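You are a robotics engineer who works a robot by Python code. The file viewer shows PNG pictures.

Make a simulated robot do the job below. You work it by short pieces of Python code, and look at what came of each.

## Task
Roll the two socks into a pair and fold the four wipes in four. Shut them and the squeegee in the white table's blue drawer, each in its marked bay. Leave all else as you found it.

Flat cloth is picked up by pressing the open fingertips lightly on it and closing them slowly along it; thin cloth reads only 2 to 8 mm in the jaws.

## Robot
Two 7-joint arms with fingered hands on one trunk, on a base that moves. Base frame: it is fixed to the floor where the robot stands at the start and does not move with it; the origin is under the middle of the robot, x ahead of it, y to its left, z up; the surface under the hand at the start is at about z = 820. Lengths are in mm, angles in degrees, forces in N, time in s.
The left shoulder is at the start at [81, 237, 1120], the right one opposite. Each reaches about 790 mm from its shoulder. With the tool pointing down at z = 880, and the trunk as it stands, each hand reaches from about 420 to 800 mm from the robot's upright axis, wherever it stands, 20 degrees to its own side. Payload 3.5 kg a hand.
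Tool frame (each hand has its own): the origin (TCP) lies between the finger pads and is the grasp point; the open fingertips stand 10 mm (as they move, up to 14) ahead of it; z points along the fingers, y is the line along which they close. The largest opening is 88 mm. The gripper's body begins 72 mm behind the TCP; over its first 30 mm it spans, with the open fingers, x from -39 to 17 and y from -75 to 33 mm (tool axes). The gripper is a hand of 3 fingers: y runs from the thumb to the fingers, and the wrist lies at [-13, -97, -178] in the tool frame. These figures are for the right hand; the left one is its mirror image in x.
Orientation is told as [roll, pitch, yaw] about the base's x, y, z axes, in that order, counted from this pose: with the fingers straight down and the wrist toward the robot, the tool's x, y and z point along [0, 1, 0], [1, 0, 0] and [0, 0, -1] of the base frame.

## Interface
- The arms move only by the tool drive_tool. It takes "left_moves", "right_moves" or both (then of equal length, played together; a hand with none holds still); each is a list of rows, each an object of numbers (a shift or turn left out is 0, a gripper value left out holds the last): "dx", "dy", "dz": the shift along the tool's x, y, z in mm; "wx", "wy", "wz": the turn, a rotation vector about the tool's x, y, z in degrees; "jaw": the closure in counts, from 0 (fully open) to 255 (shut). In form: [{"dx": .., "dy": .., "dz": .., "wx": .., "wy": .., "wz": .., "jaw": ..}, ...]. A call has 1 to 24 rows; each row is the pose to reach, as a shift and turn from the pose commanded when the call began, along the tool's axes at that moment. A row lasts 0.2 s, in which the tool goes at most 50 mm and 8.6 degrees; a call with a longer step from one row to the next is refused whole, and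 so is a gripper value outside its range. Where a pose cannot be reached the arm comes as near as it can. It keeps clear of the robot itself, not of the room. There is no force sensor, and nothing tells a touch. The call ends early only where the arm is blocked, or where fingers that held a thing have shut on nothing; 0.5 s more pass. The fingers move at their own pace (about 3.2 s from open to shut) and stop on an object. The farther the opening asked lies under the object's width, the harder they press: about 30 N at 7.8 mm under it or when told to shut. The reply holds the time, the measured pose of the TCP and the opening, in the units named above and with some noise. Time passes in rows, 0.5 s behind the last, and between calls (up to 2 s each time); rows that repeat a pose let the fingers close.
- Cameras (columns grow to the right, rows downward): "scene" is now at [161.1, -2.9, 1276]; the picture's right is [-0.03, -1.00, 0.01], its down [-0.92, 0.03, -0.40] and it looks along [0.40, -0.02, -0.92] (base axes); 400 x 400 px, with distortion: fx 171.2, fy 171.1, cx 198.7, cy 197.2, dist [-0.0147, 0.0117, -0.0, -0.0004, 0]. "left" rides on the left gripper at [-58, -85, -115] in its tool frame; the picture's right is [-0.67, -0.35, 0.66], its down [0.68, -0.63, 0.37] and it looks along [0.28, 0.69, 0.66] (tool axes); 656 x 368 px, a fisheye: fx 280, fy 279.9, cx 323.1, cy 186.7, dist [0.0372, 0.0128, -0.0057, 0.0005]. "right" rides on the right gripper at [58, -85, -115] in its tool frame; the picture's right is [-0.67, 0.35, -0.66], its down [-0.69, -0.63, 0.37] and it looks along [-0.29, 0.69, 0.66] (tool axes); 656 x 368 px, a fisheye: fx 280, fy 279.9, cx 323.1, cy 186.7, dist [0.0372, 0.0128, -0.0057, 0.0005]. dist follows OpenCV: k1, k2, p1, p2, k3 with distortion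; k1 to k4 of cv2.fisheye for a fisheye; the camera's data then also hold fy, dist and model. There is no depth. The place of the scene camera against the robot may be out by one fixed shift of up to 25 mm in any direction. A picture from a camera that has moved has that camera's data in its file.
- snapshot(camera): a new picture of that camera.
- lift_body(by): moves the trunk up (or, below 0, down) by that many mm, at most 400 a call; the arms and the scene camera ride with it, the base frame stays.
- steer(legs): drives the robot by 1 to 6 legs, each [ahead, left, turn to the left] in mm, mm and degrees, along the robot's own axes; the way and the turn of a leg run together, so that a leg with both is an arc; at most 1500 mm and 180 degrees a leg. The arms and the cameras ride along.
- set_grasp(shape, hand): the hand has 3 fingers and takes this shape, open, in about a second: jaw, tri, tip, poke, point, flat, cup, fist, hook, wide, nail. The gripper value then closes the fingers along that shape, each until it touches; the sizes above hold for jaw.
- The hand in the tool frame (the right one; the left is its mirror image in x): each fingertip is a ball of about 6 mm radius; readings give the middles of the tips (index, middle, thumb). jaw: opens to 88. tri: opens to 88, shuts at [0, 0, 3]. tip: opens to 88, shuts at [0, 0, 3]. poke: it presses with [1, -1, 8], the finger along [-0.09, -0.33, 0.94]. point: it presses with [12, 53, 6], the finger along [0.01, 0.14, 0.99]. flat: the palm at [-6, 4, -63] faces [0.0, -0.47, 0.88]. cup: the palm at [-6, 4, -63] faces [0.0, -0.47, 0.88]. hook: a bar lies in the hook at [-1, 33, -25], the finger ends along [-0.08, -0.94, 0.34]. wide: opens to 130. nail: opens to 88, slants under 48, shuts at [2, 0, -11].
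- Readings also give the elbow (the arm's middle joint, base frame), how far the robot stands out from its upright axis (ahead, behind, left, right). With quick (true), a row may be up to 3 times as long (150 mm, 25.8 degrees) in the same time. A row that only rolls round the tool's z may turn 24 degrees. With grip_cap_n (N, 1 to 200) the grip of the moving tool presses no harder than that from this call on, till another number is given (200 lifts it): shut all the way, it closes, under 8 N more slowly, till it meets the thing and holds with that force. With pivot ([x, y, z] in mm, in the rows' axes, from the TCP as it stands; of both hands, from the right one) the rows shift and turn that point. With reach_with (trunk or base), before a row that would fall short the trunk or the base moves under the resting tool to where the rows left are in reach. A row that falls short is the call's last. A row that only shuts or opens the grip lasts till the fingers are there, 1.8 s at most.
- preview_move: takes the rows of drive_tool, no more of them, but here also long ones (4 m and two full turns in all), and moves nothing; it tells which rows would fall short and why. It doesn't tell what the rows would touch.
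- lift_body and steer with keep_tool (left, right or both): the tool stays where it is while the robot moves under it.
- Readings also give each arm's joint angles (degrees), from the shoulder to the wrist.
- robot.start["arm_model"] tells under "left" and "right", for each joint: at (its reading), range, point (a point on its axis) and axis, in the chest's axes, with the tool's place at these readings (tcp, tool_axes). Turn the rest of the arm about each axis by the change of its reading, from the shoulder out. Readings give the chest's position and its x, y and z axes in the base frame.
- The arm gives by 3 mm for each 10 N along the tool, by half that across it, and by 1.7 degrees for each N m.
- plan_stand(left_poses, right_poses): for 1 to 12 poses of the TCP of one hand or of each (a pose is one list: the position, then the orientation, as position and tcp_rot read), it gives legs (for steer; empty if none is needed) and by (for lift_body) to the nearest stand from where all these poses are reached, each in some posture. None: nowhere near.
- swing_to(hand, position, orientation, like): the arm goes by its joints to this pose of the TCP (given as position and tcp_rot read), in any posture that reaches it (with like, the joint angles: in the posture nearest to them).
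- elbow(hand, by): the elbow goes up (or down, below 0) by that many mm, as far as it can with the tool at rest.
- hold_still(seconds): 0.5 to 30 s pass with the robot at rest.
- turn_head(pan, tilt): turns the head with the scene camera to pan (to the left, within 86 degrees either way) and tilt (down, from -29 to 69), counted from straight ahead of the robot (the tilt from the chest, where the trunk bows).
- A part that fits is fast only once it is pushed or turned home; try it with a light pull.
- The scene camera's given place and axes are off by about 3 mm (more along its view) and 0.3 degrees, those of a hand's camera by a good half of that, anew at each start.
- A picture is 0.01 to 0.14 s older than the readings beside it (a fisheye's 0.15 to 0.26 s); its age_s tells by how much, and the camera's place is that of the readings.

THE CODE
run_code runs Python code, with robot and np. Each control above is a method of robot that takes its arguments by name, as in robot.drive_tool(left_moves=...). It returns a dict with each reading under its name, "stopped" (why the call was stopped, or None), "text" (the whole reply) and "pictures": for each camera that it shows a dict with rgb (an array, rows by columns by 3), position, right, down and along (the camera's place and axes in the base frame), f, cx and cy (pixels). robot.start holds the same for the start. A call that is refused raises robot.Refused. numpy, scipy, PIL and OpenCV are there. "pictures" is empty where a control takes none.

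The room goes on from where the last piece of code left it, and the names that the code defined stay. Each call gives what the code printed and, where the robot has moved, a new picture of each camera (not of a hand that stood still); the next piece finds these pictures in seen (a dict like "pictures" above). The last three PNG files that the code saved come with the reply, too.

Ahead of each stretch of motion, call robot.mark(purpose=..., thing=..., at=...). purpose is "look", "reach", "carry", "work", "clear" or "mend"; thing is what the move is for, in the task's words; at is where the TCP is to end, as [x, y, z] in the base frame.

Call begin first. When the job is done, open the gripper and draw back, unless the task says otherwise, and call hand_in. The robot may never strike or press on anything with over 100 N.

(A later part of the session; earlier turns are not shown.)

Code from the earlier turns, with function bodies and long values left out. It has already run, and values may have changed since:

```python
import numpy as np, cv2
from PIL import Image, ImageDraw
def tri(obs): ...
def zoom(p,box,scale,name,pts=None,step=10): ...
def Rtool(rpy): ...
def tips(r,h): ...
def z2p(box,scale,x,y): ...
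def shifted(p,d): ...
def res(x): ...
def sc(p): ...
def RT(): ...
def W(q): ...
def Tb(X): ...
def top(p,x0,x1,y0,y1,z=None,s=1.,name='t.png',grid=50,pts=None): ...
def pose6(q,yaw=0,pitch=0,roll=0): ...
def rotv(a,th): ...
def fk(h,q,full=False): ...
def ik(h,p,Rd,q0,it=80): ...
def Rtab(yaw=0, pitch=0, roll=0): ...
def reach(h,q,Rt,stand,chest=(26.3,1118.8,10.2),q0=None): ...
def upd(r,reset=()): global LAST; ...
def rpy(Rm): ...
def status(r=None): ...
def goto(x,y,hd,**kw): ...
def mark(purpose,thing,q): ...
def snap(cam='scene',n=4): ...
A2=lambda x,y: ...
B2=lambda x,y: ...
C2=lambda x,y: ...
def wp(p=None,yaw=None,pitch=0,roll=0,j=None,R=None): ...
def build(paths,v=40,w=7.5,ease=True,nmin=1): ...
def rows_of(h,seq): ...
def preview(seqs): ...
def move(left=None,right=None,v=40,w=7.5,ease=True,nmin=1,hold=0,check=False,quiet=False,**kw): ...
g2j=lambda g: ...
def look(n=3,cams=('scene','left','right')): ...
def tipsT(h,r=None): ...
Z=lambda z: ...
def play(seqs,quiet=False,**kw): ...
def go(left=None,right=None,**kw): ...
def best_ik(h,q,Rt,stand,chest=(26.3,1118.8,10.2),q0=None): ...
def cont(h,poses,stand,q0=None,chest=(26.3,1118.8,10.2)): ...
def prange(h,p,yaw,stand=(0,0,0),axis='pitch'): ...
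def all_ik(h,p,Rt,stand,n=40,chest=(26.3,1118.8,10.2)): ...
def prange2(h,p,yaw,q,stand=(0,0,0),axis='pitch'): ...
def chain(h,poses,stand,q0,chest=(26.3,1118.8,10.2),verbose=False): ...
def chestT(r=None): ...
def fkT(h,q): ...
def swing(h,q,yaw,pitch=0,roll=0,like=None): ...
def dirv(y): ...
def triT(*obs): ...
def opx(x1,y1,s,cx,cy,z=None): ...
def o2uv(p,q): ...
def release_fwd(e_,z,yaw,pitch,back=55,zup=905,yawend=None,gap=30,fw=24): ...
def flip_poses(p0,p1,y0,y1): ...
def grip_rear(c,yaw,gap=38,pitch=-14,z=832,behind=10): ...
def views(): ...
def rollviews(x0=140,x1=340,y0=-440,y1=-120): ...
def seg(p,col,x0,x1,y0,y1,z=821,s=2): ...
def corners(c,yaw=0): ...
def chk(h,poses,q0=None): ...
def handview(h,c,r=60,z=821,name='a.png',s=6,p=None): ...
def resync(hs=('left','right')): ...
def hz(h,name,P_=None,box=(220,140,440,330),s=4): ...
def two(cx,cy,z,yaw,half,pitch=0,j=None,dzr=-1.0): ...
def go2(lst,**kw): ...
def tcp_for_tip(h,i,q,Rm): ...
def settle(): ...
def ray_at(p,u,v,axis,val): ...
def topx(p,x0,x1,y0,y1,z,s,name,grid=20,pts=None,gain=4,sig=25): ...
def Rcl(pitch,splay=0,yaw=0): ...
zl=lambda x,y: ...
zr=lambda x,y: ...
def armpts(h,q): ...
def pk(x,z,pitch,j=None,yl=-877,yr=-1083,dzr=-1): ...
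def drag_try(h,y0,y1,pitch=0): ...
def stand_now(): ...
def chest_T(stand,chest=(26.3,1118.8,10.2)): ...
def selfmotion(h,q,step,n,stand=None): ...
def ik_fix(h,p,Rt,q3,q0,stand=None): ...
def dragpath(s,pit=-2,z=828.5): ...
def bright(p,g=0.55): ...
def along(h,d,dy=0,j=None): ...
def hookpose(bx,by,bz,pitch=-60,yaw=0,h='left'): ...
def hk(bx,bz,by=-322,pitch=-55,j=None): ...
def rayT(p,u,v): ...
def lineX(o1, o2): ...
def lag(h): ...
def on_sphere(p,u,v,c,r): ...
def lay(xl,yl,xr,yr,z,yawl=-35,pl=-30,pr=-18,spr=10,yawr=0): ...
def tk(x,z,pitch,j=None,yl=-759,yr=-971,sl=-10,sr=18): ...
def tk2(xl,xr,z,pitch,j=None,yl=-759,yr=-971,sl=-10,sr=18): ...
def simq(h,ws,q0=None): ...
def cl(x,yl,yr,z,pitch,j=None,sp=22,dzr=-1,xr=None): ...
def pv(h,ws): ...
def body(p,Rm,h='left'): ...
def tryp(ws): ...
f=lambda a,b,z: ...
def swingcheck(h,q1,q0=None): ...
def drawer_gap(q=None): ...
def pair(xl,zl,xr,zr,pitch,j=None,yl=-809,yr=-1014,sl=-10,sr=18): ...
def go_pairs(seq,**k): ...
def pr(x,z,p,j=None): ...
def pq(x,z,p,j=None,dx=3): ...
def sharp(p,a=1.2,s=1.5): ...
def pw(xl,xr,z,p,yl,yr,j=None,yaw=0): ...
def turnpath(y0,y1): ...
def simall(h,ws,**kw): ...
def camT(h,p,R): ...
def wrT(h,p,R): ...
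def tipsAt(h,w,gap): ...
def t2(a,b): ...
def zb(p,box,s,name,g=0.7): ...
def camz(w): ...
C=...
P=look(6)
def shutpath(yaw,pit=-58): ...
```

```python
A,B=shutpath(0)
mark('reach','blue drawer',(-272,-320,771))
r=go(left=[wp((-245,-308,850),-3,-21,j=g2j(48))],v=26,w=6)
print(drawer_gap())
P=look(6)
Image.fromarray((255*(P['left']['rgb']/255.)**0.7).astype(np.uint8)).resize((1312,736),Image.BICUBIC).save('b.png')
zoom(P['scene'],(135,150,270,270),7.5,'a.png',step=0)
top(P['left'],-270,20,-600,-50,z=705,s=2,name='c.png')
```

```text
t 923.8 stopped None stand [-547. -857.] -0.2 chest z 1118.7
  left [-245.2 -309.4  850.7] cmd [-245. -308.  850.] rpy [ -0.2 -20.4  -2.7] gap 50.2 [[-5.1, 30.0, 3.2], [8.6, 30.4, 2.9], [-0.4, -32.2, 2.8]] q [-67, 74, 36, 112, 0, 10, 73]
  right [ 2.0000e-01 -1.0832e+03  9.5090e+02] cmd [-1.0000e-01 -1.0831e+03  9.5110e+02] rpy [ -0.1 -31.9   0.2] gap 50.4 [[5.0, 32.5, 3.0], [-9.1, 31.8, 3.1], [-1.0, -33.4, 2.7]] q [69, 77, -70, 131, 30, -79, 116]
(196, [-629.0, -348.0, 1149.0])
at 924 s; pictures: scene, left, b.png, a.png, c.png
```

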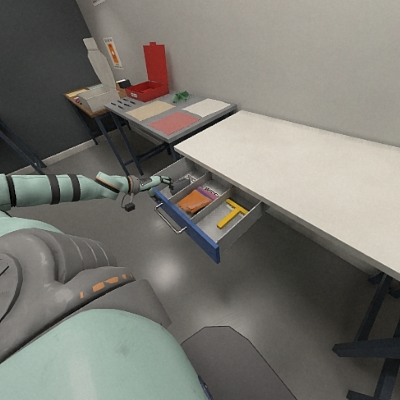

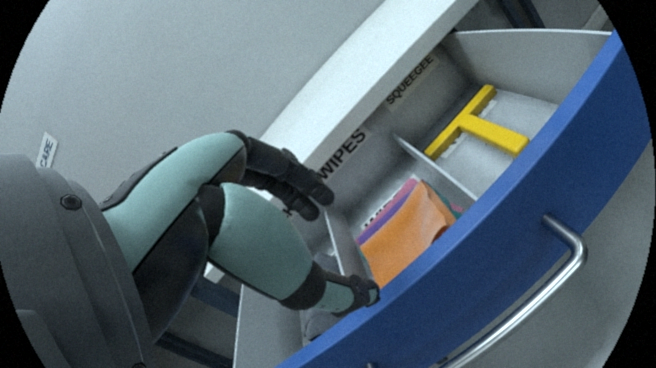

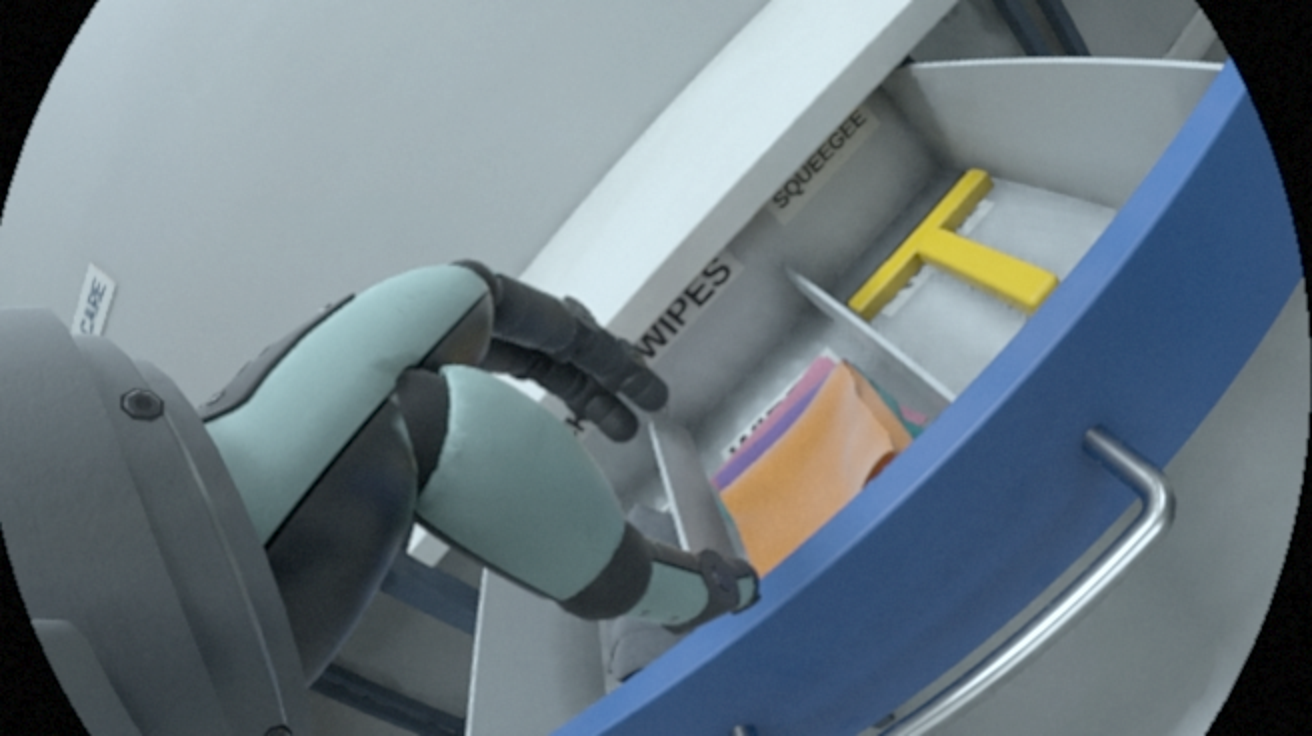

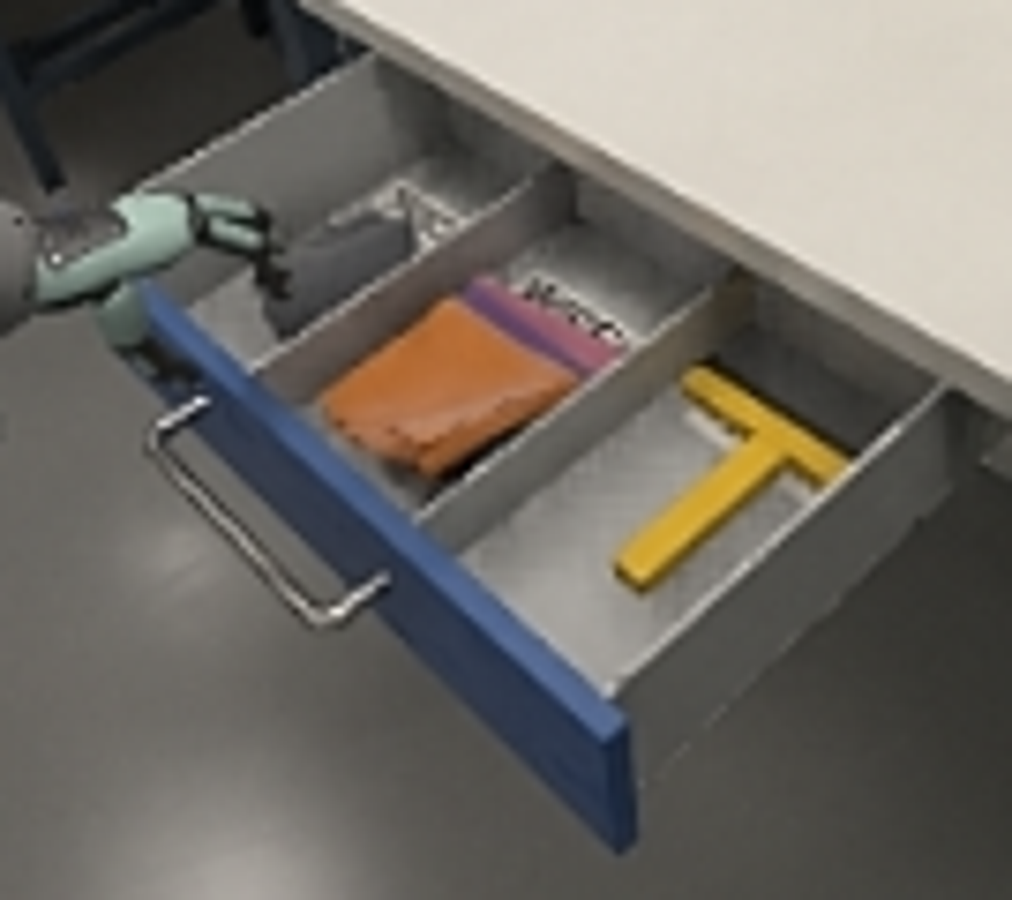

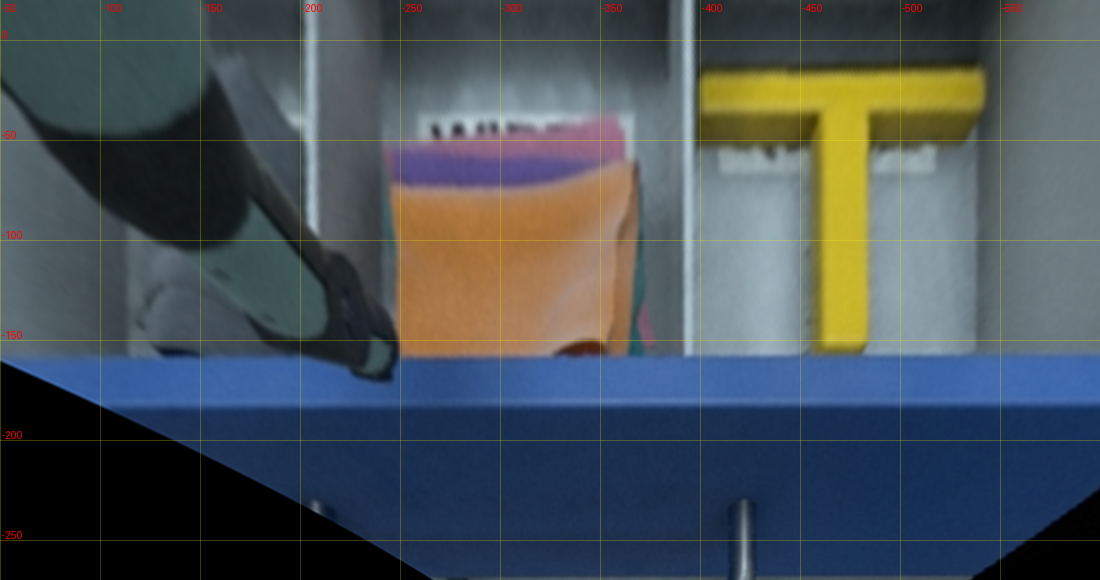

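```python
print(triT((P['scene'],186.3,226.6),(P['left'],547,218)))
print(triT((P['scene'],177.8,232.6),(P['left'],580,252)))
print('panel top front edge',ray_at(P['left'],450,250,2,790),ray_at(P['left'],440,240,2,790))
A,B=shutpath(0)
r=go(left=A[1:],v=[22,20,14],w=7)
P=look(3)
print(np.round(tipsT('left'),1))
Image.fromarray((255*(P['left']['rgb']/255.)**0.7).astype(np.uint8)).resize((1312,736),Image.BICUBIC).save('b.png')
zoom(P['scene'],(100,130,270,280),6,'a.png',step=0)
```

```text
(array([-250.7, -413.8,  734.2]), [[-0.1, 0.2], [-0.8, -0.5]])
(array([-289.3, -410. ,  733. ]), [[0.1, -0.1], [0.6, 0.3]])
panel top front edge [-252. -347.  790.] [-240. -346.  790.]
t 927.3 stopped None stand [-547. -857.] -0.2 chest z 1118.6
  left [-272.5 -320.5  772. ] cmd [-272. -320.  771.] rpy [ -0.2 -57.4   0.2] gap 3.8 [[-4.7, 8.0, 2.9], [8.9, 7.5, 4.0], [-0.5, -8.5, 1.6]] q [-35, 32, 23, 90, -15, 51, 31]
  right [-2.0000e-01 -1.0834e+03  9.5100e+02] cmd [-1.0000e-01 -1.0831e+03  9.5110e+02] rpy [ -0.  -31.9   0.2] gap 50.4 [[5.0, 32.5, 3.0], [-9.1, 31.8, 3.1], [-1.0, -33.4, 2.7]] q [69, 77, -70, 131, 31, -79, 116]
[[-265.7 -325.1  777.2]
 [-265.1 -311.5  776.1]
 [-275.7 -321.   764. ]]
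at 927 s; pictures: scene, left, b.png, a.png
```

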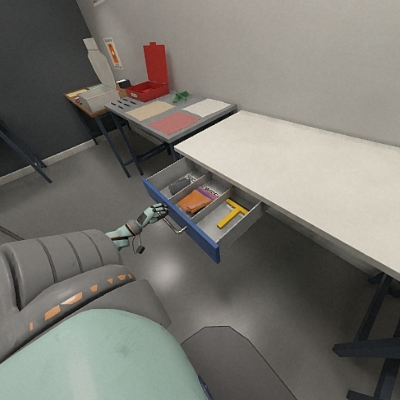

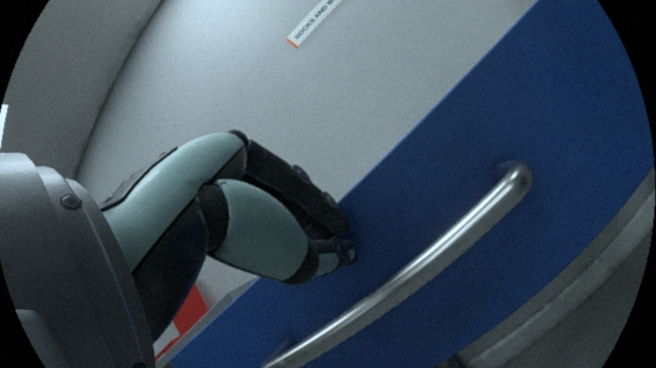

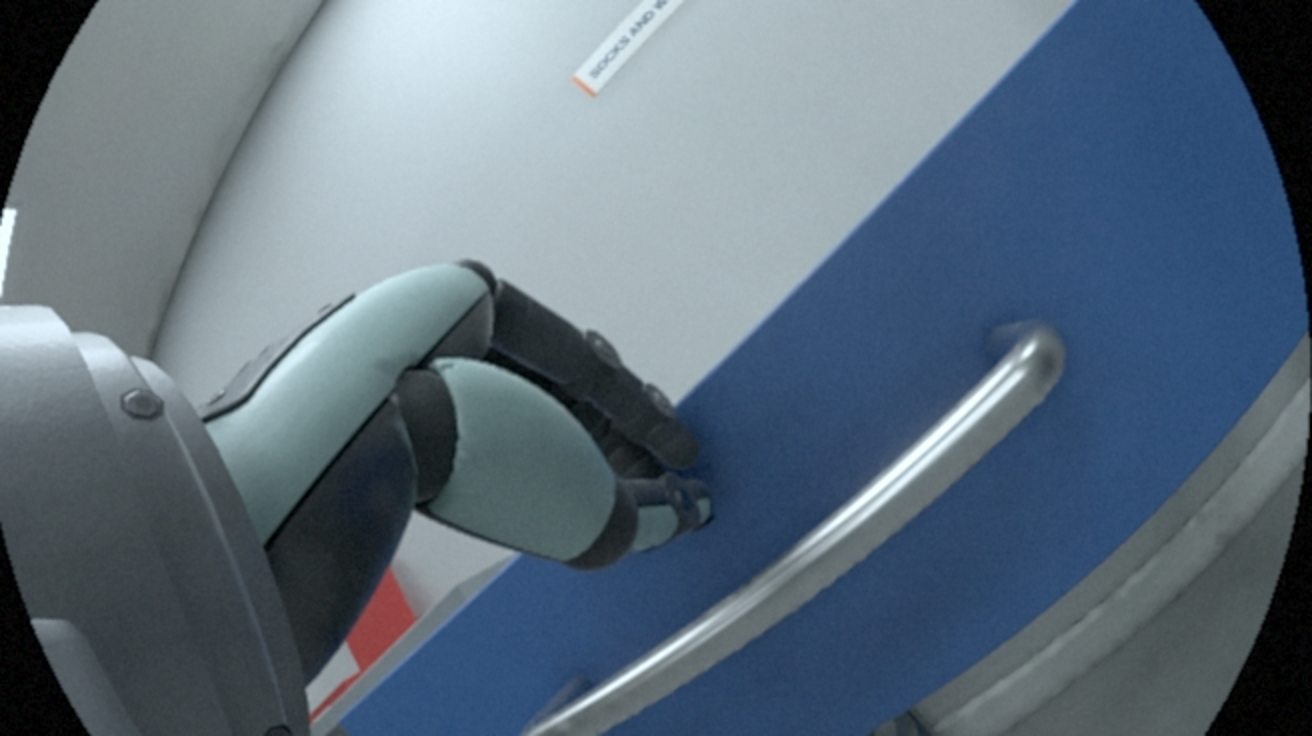

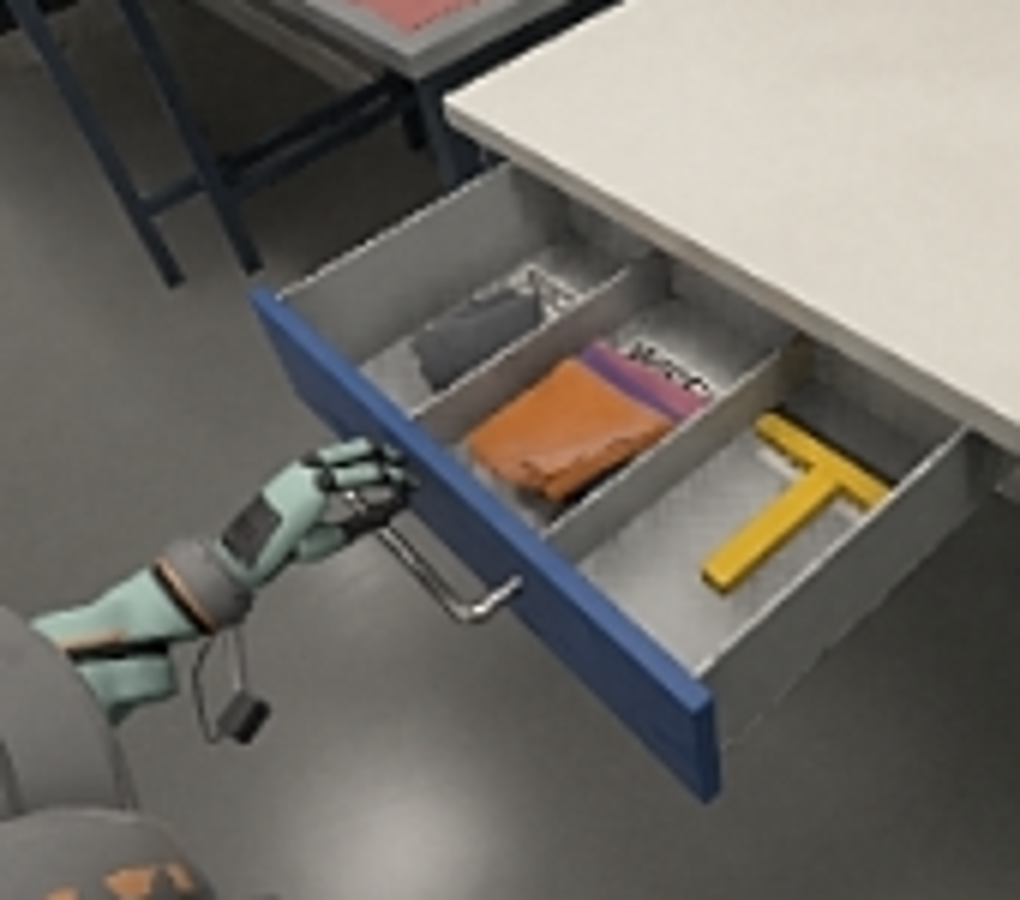

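```python
B=[wp((-255,-320,770),0,-60),wp((-200,-320,769.5),0,-64),wp((-45,-320,769),0,-65),wp((-14,-320,769),0,-65)]
print(pv('left',B))
mark('work','blue drawer',(-8,-320,769))
r=go(left=B,v=[7,17,20,7],w=5)
print(lag('left'),np.round(tipsT('left'),1))
P=look(4)
Image.fromarray((255*(P['left']['rgb']/255.)**0.7).astype(np.uint8)).resize((1312,736),Image.BICUBIC).save('b.png')
zoom(P['scene'],(130,120,300,260),6,'a.png',step=0)
```

```text
every row is in reach
t 931.3 stopped None stand [-547. -857.] -0.2 chest z 1118.6
  left [ -16.4 -319.7  769.1] cmd [ -14. -320.  769.] rpy [  0.1 -64.9   0.2] gap 3.6 [[-4.7, 8.0, 2.9], [8.9, 7.5, 4.0], [-0.1, -7.8, 3.3]] q [9, 36, 13, 59, -16, 46, 28]
  right [-5.0000e-01 -1.0835e+03  9.5130e+02] cmd [-1.0000e-01 -1.0831e+03  9.5110e+02] rpy [ -0.  -32.    0.2] gap 50.4 [[5.0, 32.5, 3.0], [-9.1, 31.8, 3.1], [-1.0, -33.4, 2.7]] q [69, 77, -70, 131, 31, -79, 116]
[-2.4  0.3  0.1] [[ -10.4 -324.4  775.1]
 [  -9.7 -310.7  774.2]
 [ -16.7 -319.8  760.6]]
at 932 s; pictures: scene, left, b.png, a.png
```

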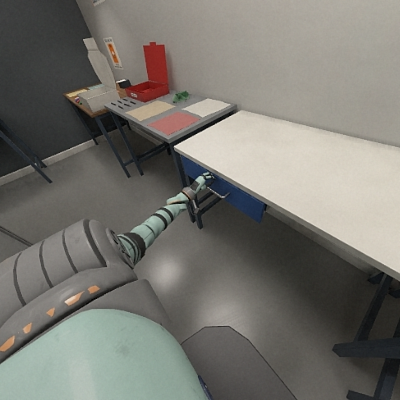

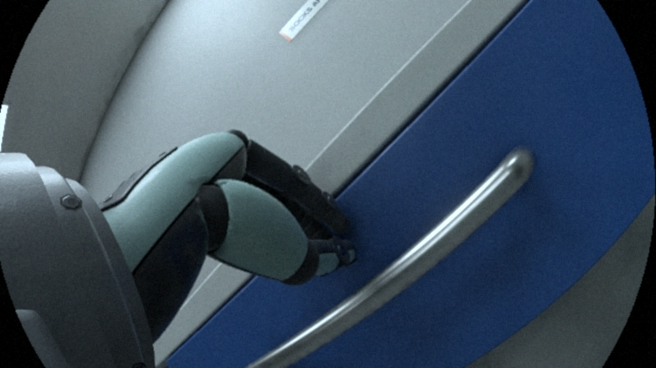

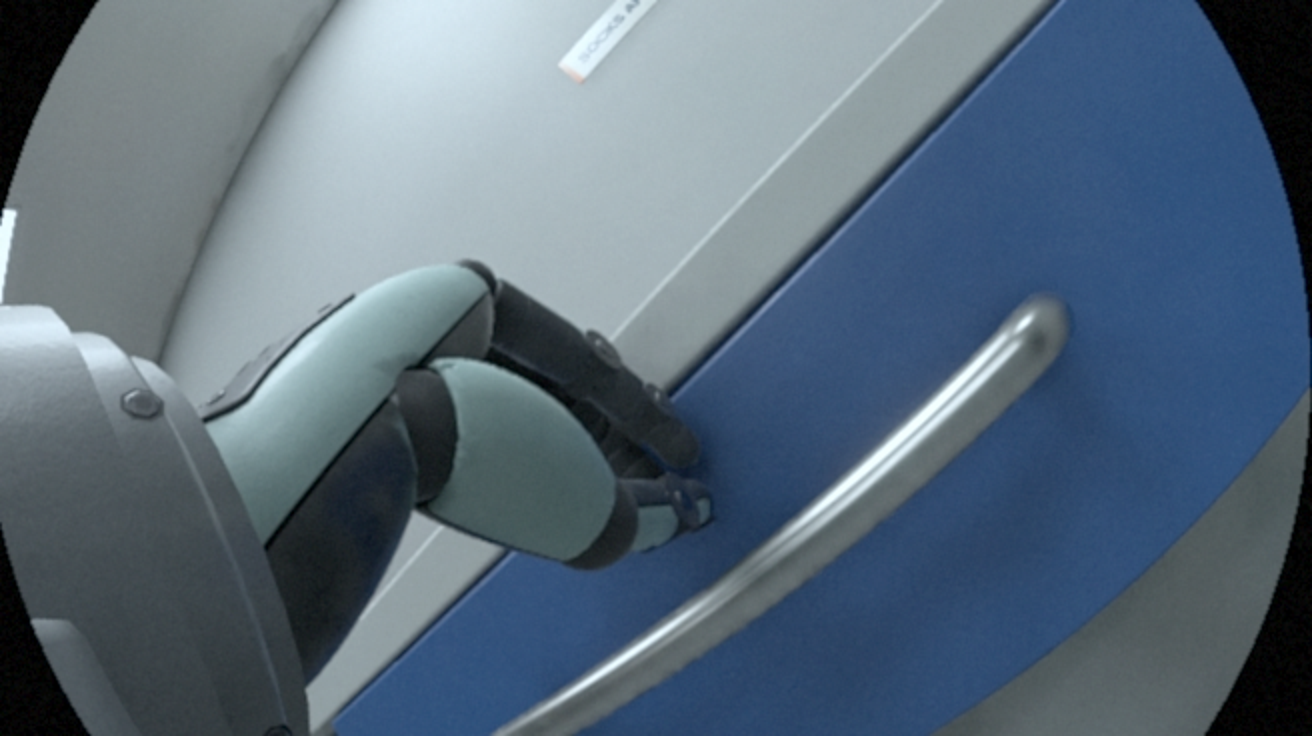

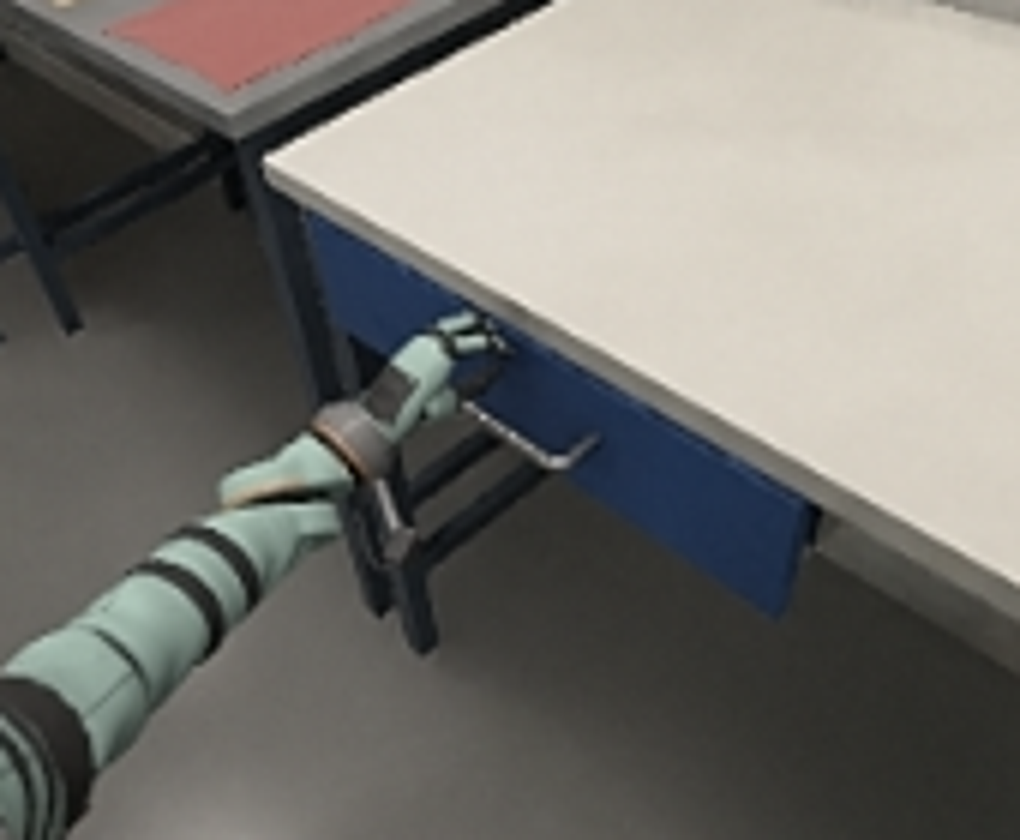

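```python
for x in(-8,-4,0,4,8):
    r=go(left=[wp((x,-320,769),0,-65)],v=4,w=5,quiet=True)
    l=lag('left'); print(x,l,np.round(tipsT('left')[:,0],1),r['stopped'])
    if l[0]<-5.2 or r['stopped']: break
P=look(4)
Image.fromarray((255*(P['left']['rgb']/255.)**0.7).astype(np.uint8)).resize((1312,736),Image.BICUBIC).save('b.png')
zoom(P['scene'],(130,120,300,260),6,'a.png',step=0)
```

```text
-8 [-1.7  0.7  0.4] [ -3.7  -4.1 -10. ] None
-4 [-3.2  0.6  0.1] [-1.1 -2.4 -7.5] None
0 [-6.4  0.3  0.8] [-1.3 -2.6 -7.9] None
at 934 s; pictures: scene, left, b.png, a.png
```

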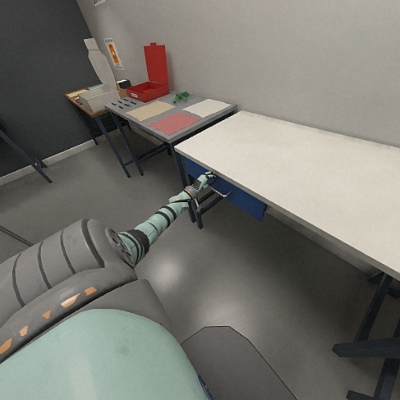

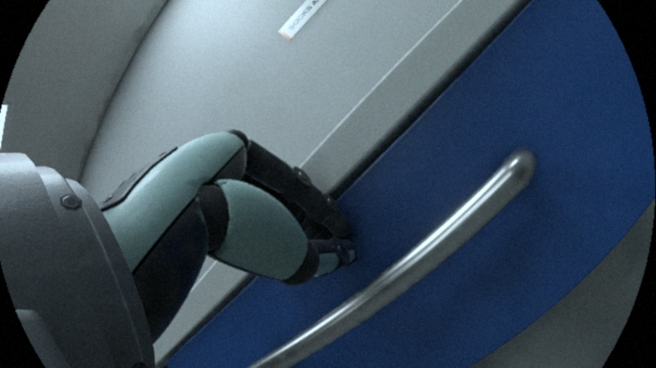

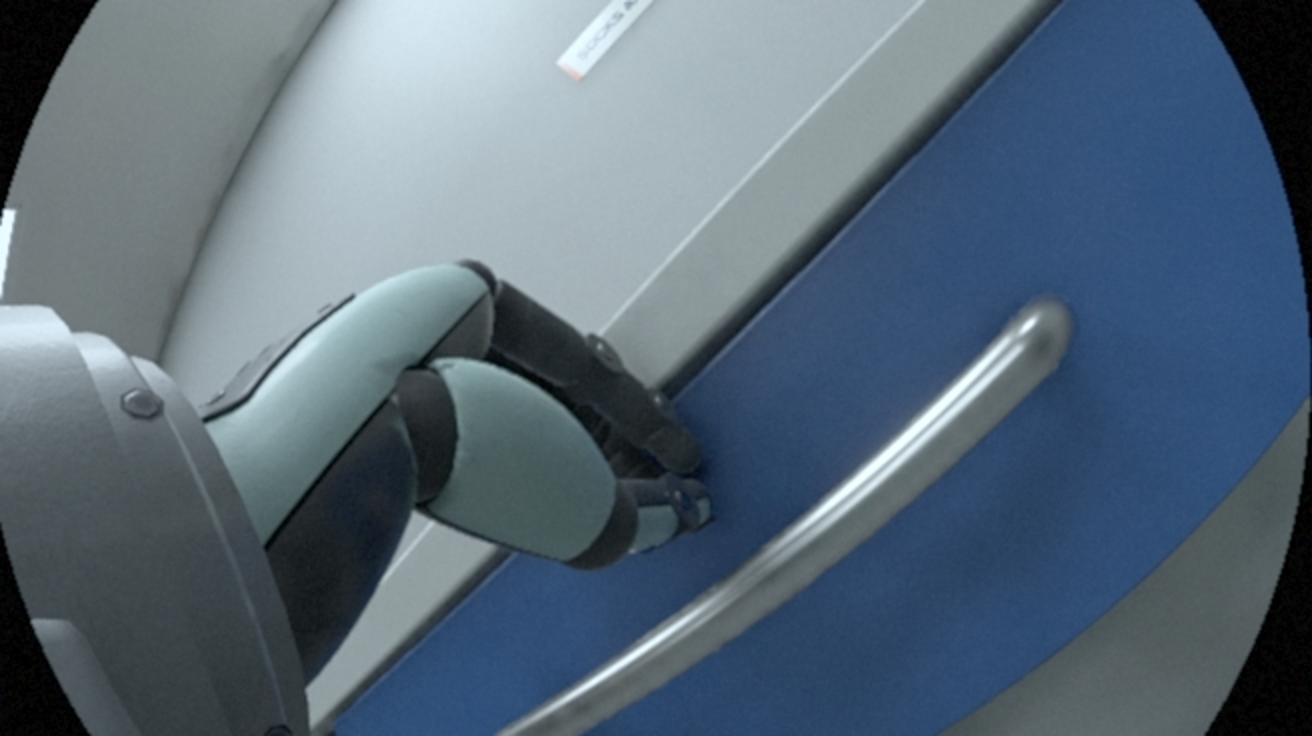

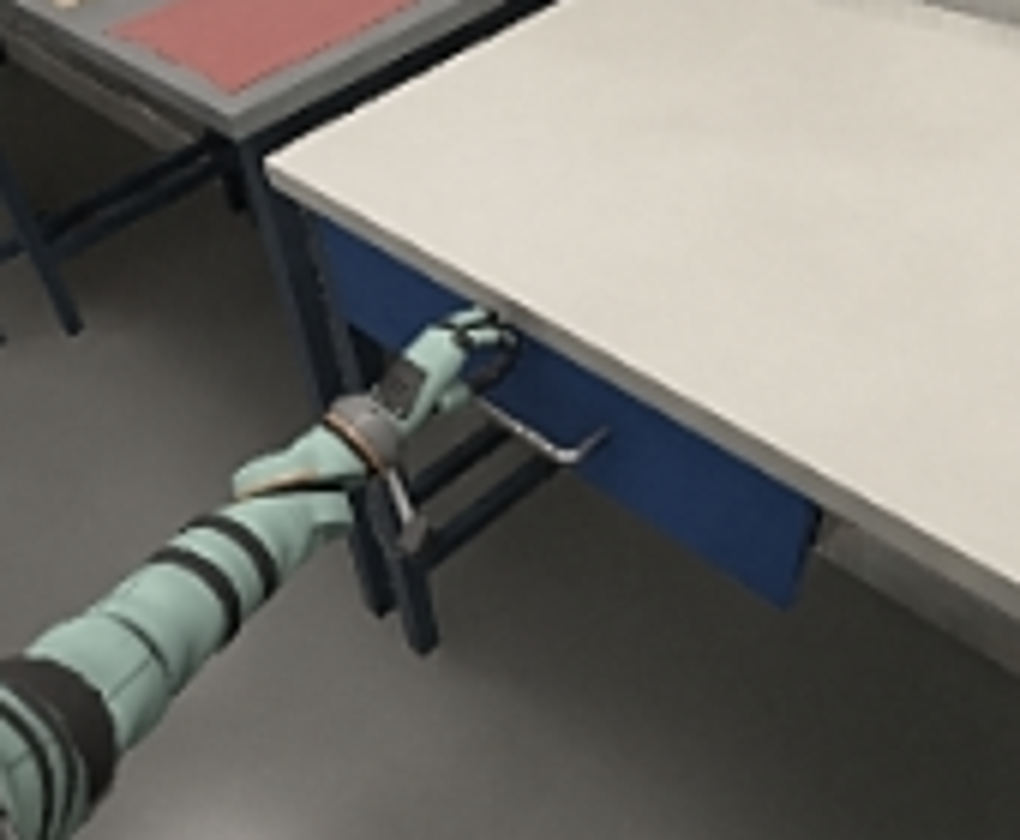

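```python
L_=[wp((-25,-320,772),0,-65),wp((-75,-324,785),0,-62,j=200),wp((-135,-345,820),0,-52,j=100),wp((-165,-365,850),0,-46,j=0)]
R_=[wp((-5,-1083,951),0,-32),wp((-25,-1083,953),0,-33,j=g2j(60)),wp((-55,-1083,956),0,-35,j=g2j(75)),wp((-75,-1083,958),0,-36,j=0)]
print(preview(build({'left':L_,'right':R_}))['text'][:120])
mark('clear','blue drawer',(-165,-365,850))
r=go(left=L_,right=R_,v=[14,25,25,20],w=6,hold=1)
P=look(6)
Image.fromarray((255*(P['left']['rgb']/255.)**0.7).astype(np.uint8)).resize((1312,736),Image.BICUBIC).save('b.png')
zoom(P['scene'],(130,120,300,260),6,'a.png',step=10)
```

```text
right hand would fall short: row 17 (row 17: joint 4 at its end (1 is at the shoulder); short by 3.0 mm and 0.0 degrees;
right hand would fall short: row 19 (row 19: joint 4 at its end (1 is at the shoulder); short by 3.0 mm and 0.0 degrees; another posture of the arm reaches the last pose; with reach_with the robot looks for a place from which the rows are in reach)
left fingertips at the last pose, as now bent (base frame): [[186.0, -20.0, 853.0], [188.0, -6.0, 853.0], [177.0, -12.0, 842.0]]
right fingertips at the last pose, as now bent (base frame): [[115.0, -734.0, 974.0], [111.0, -747.0, 974.0], [62.0, -725.0, 936.0]]
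Traceback (most recent call last):
  File "code338", line 5, in <module>
    r=go(left=L_,right=R_,v=[14,25,25,20],w=6,hold=1)
  File "code23", line 23, in go
    print(r['text']); raise RuntimeError('not in reach')
                      ^^^^^^^^^^^^^^^^^^^^^^^^^^^^^^^^^^
RuntimeError: not in reach
at 934 s; pictures: scene
```

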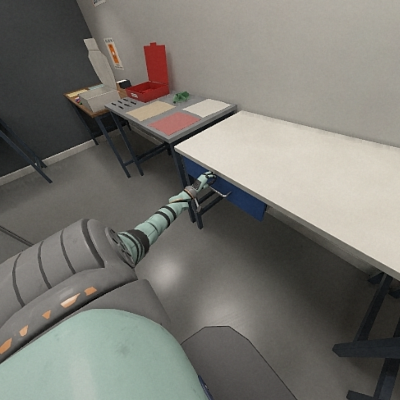

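```python
R_=[wp(),wp(j=g2j(60)),wp(j=g2j(75)),wp(j=0)]
mark('clear','blue drawer',(-165,-365,850))
r=go(left=L_,right=R_,v=[14,25,25,20],w=6,hold=1)
P=look(6)
Image.fromarray((255*(P['left']['rgb']/255.)**0.7).astype(np.uint8)).resize((1312,736),Image.BICUBIC).save('b.png')
zoom(P['scene'],(130,120,300,260),6,'a.png',step=10)
```

```text
t 938.5 stopped None stand [-547. -857.] -0.2 chest z 1118.6
  left [-164.6 -365.3  850.3] cmd [-165. -365.  850.] rpy [ -0.3 -45.9   0.4] gap 86.9 [[-4.7, 45.6, 3.4], [9.9, 49.7, 3.5], [0.1, -50.9, 0.6]] q [-33, 48, 21, 115, 0, 5, 51]
  right [ 3.0000e-01 -1.0851e+03  9.5060e+02] cmd [-1.0000e-01 -1.0831e+03  9.5110e+02] rpy [ -0.  -31.9   0.2] gap 86.9 [[4.7, 45.5, 3.5], [-8.9, 50.3, 3.3], [0.3, -49.6, 0.8]] q [69, 77, -70, 131, 30, -79, 116]
at 939 s; pictures: scene, right, left, b.png, a.png
```

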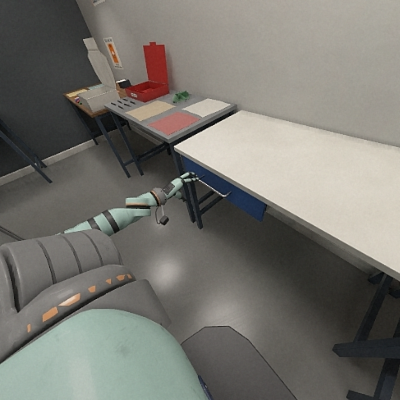

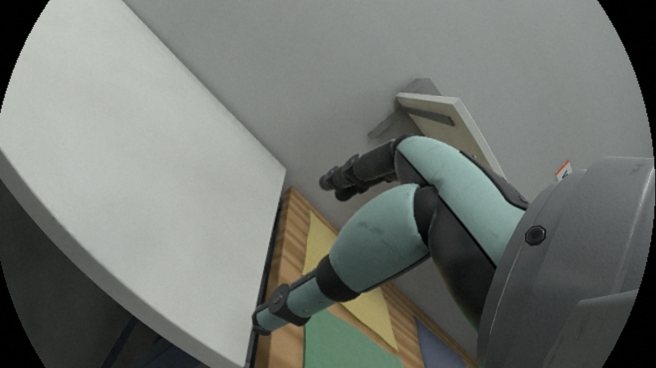

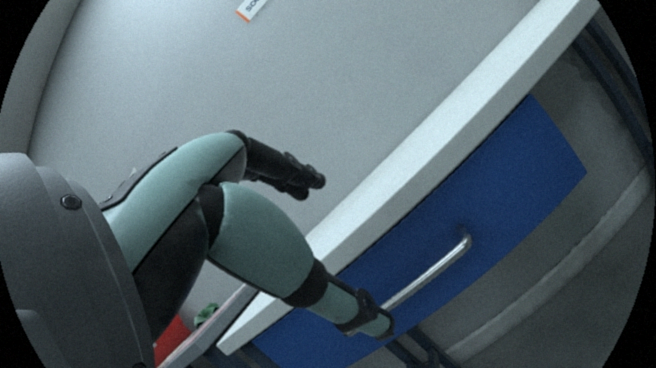

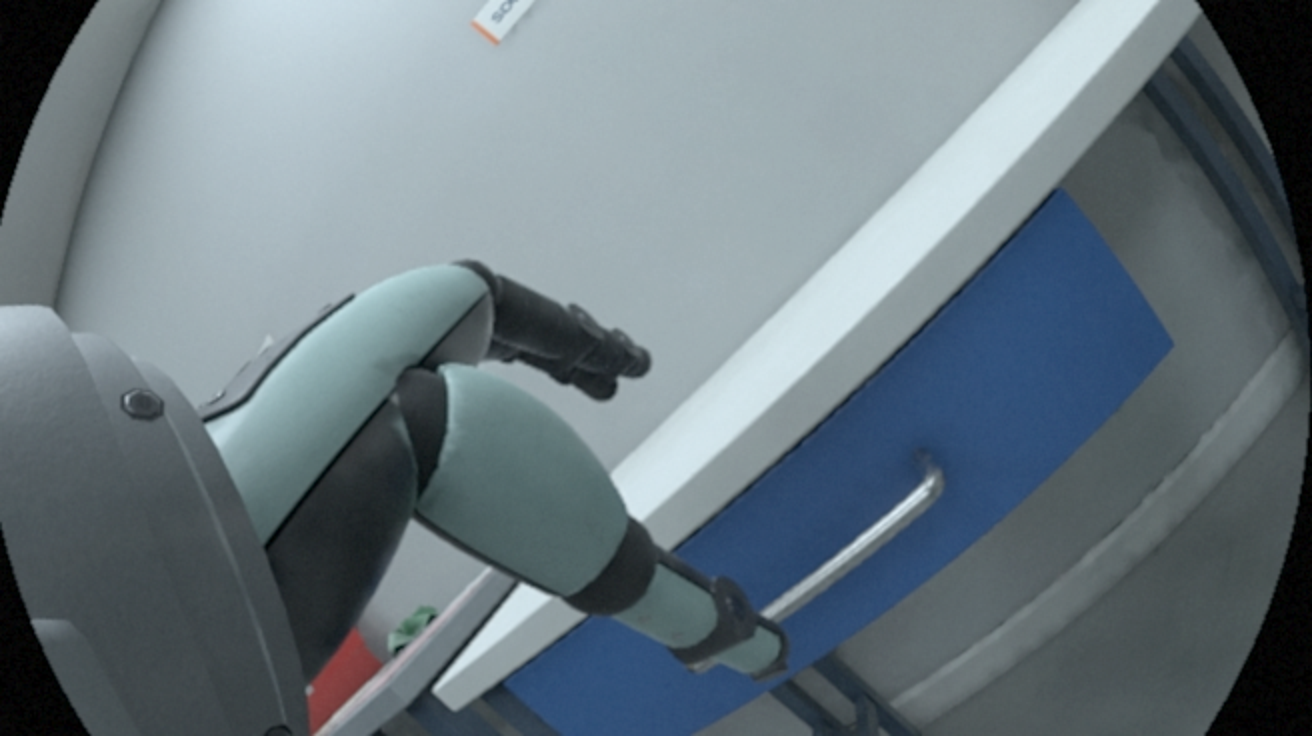

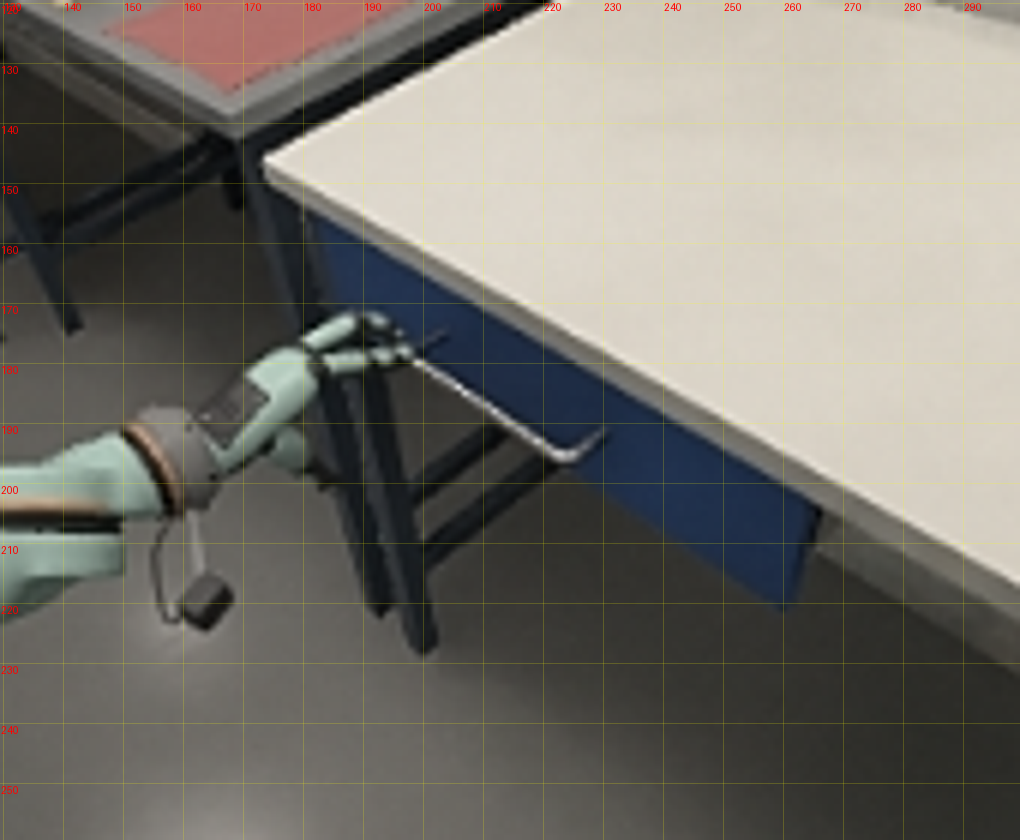

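```python
print('bar bend',triT((P['scene'],223.3,195.3),(P['left'],468,241)))
print('post',triT((P['scene'],229.5,191.2),(P['left'],461,230)))
print('panel corner',triT((P['scene'],260,221),(P['left'],586.5,172.5)))
s0=robot.start['pictures']['scene']
Image.fromarray(np.hstack([s0['rgb'],P['scene']['rgb']])).resize((1600,800),Image.BICUBIC).save('a.png')
```

```text
bar bend (array([ -36.7, -408.8,  739.1]), [[0.1, 0.3], [-1.5, -0.3]])
post (array([   2.2, -409.5,  736.3]), [[0.1, 0.2], [-1.0, -0.2]])
panel corner (array([   5.5, -576. ,  668.6]), [[-0.0, 0.0], [-0.0, -0.2]])
at 939 s; pictures: a.png
```

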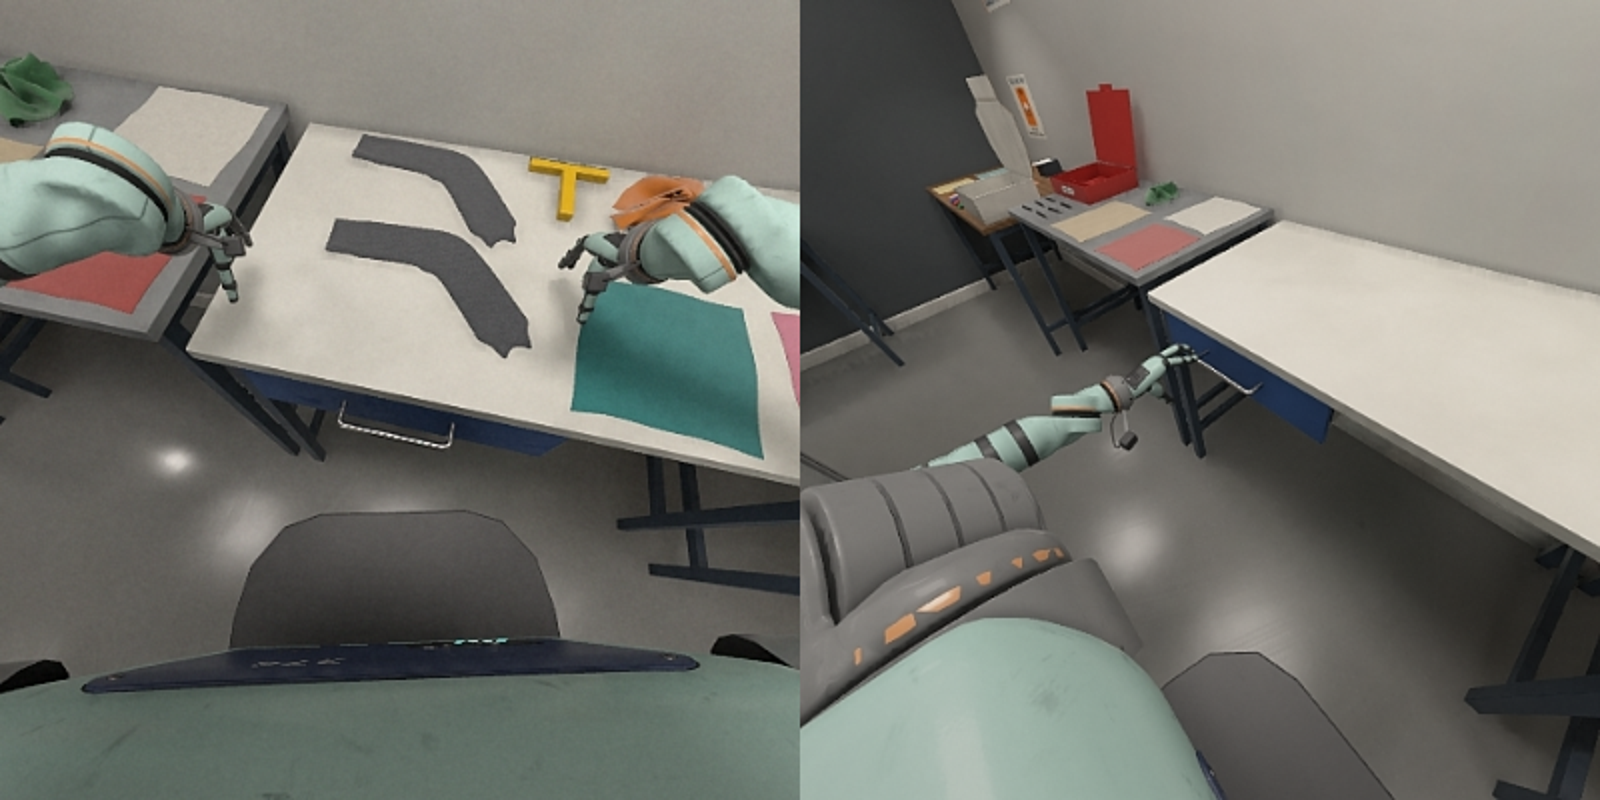

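Request:
hand_in()

```text
Handed in.
```

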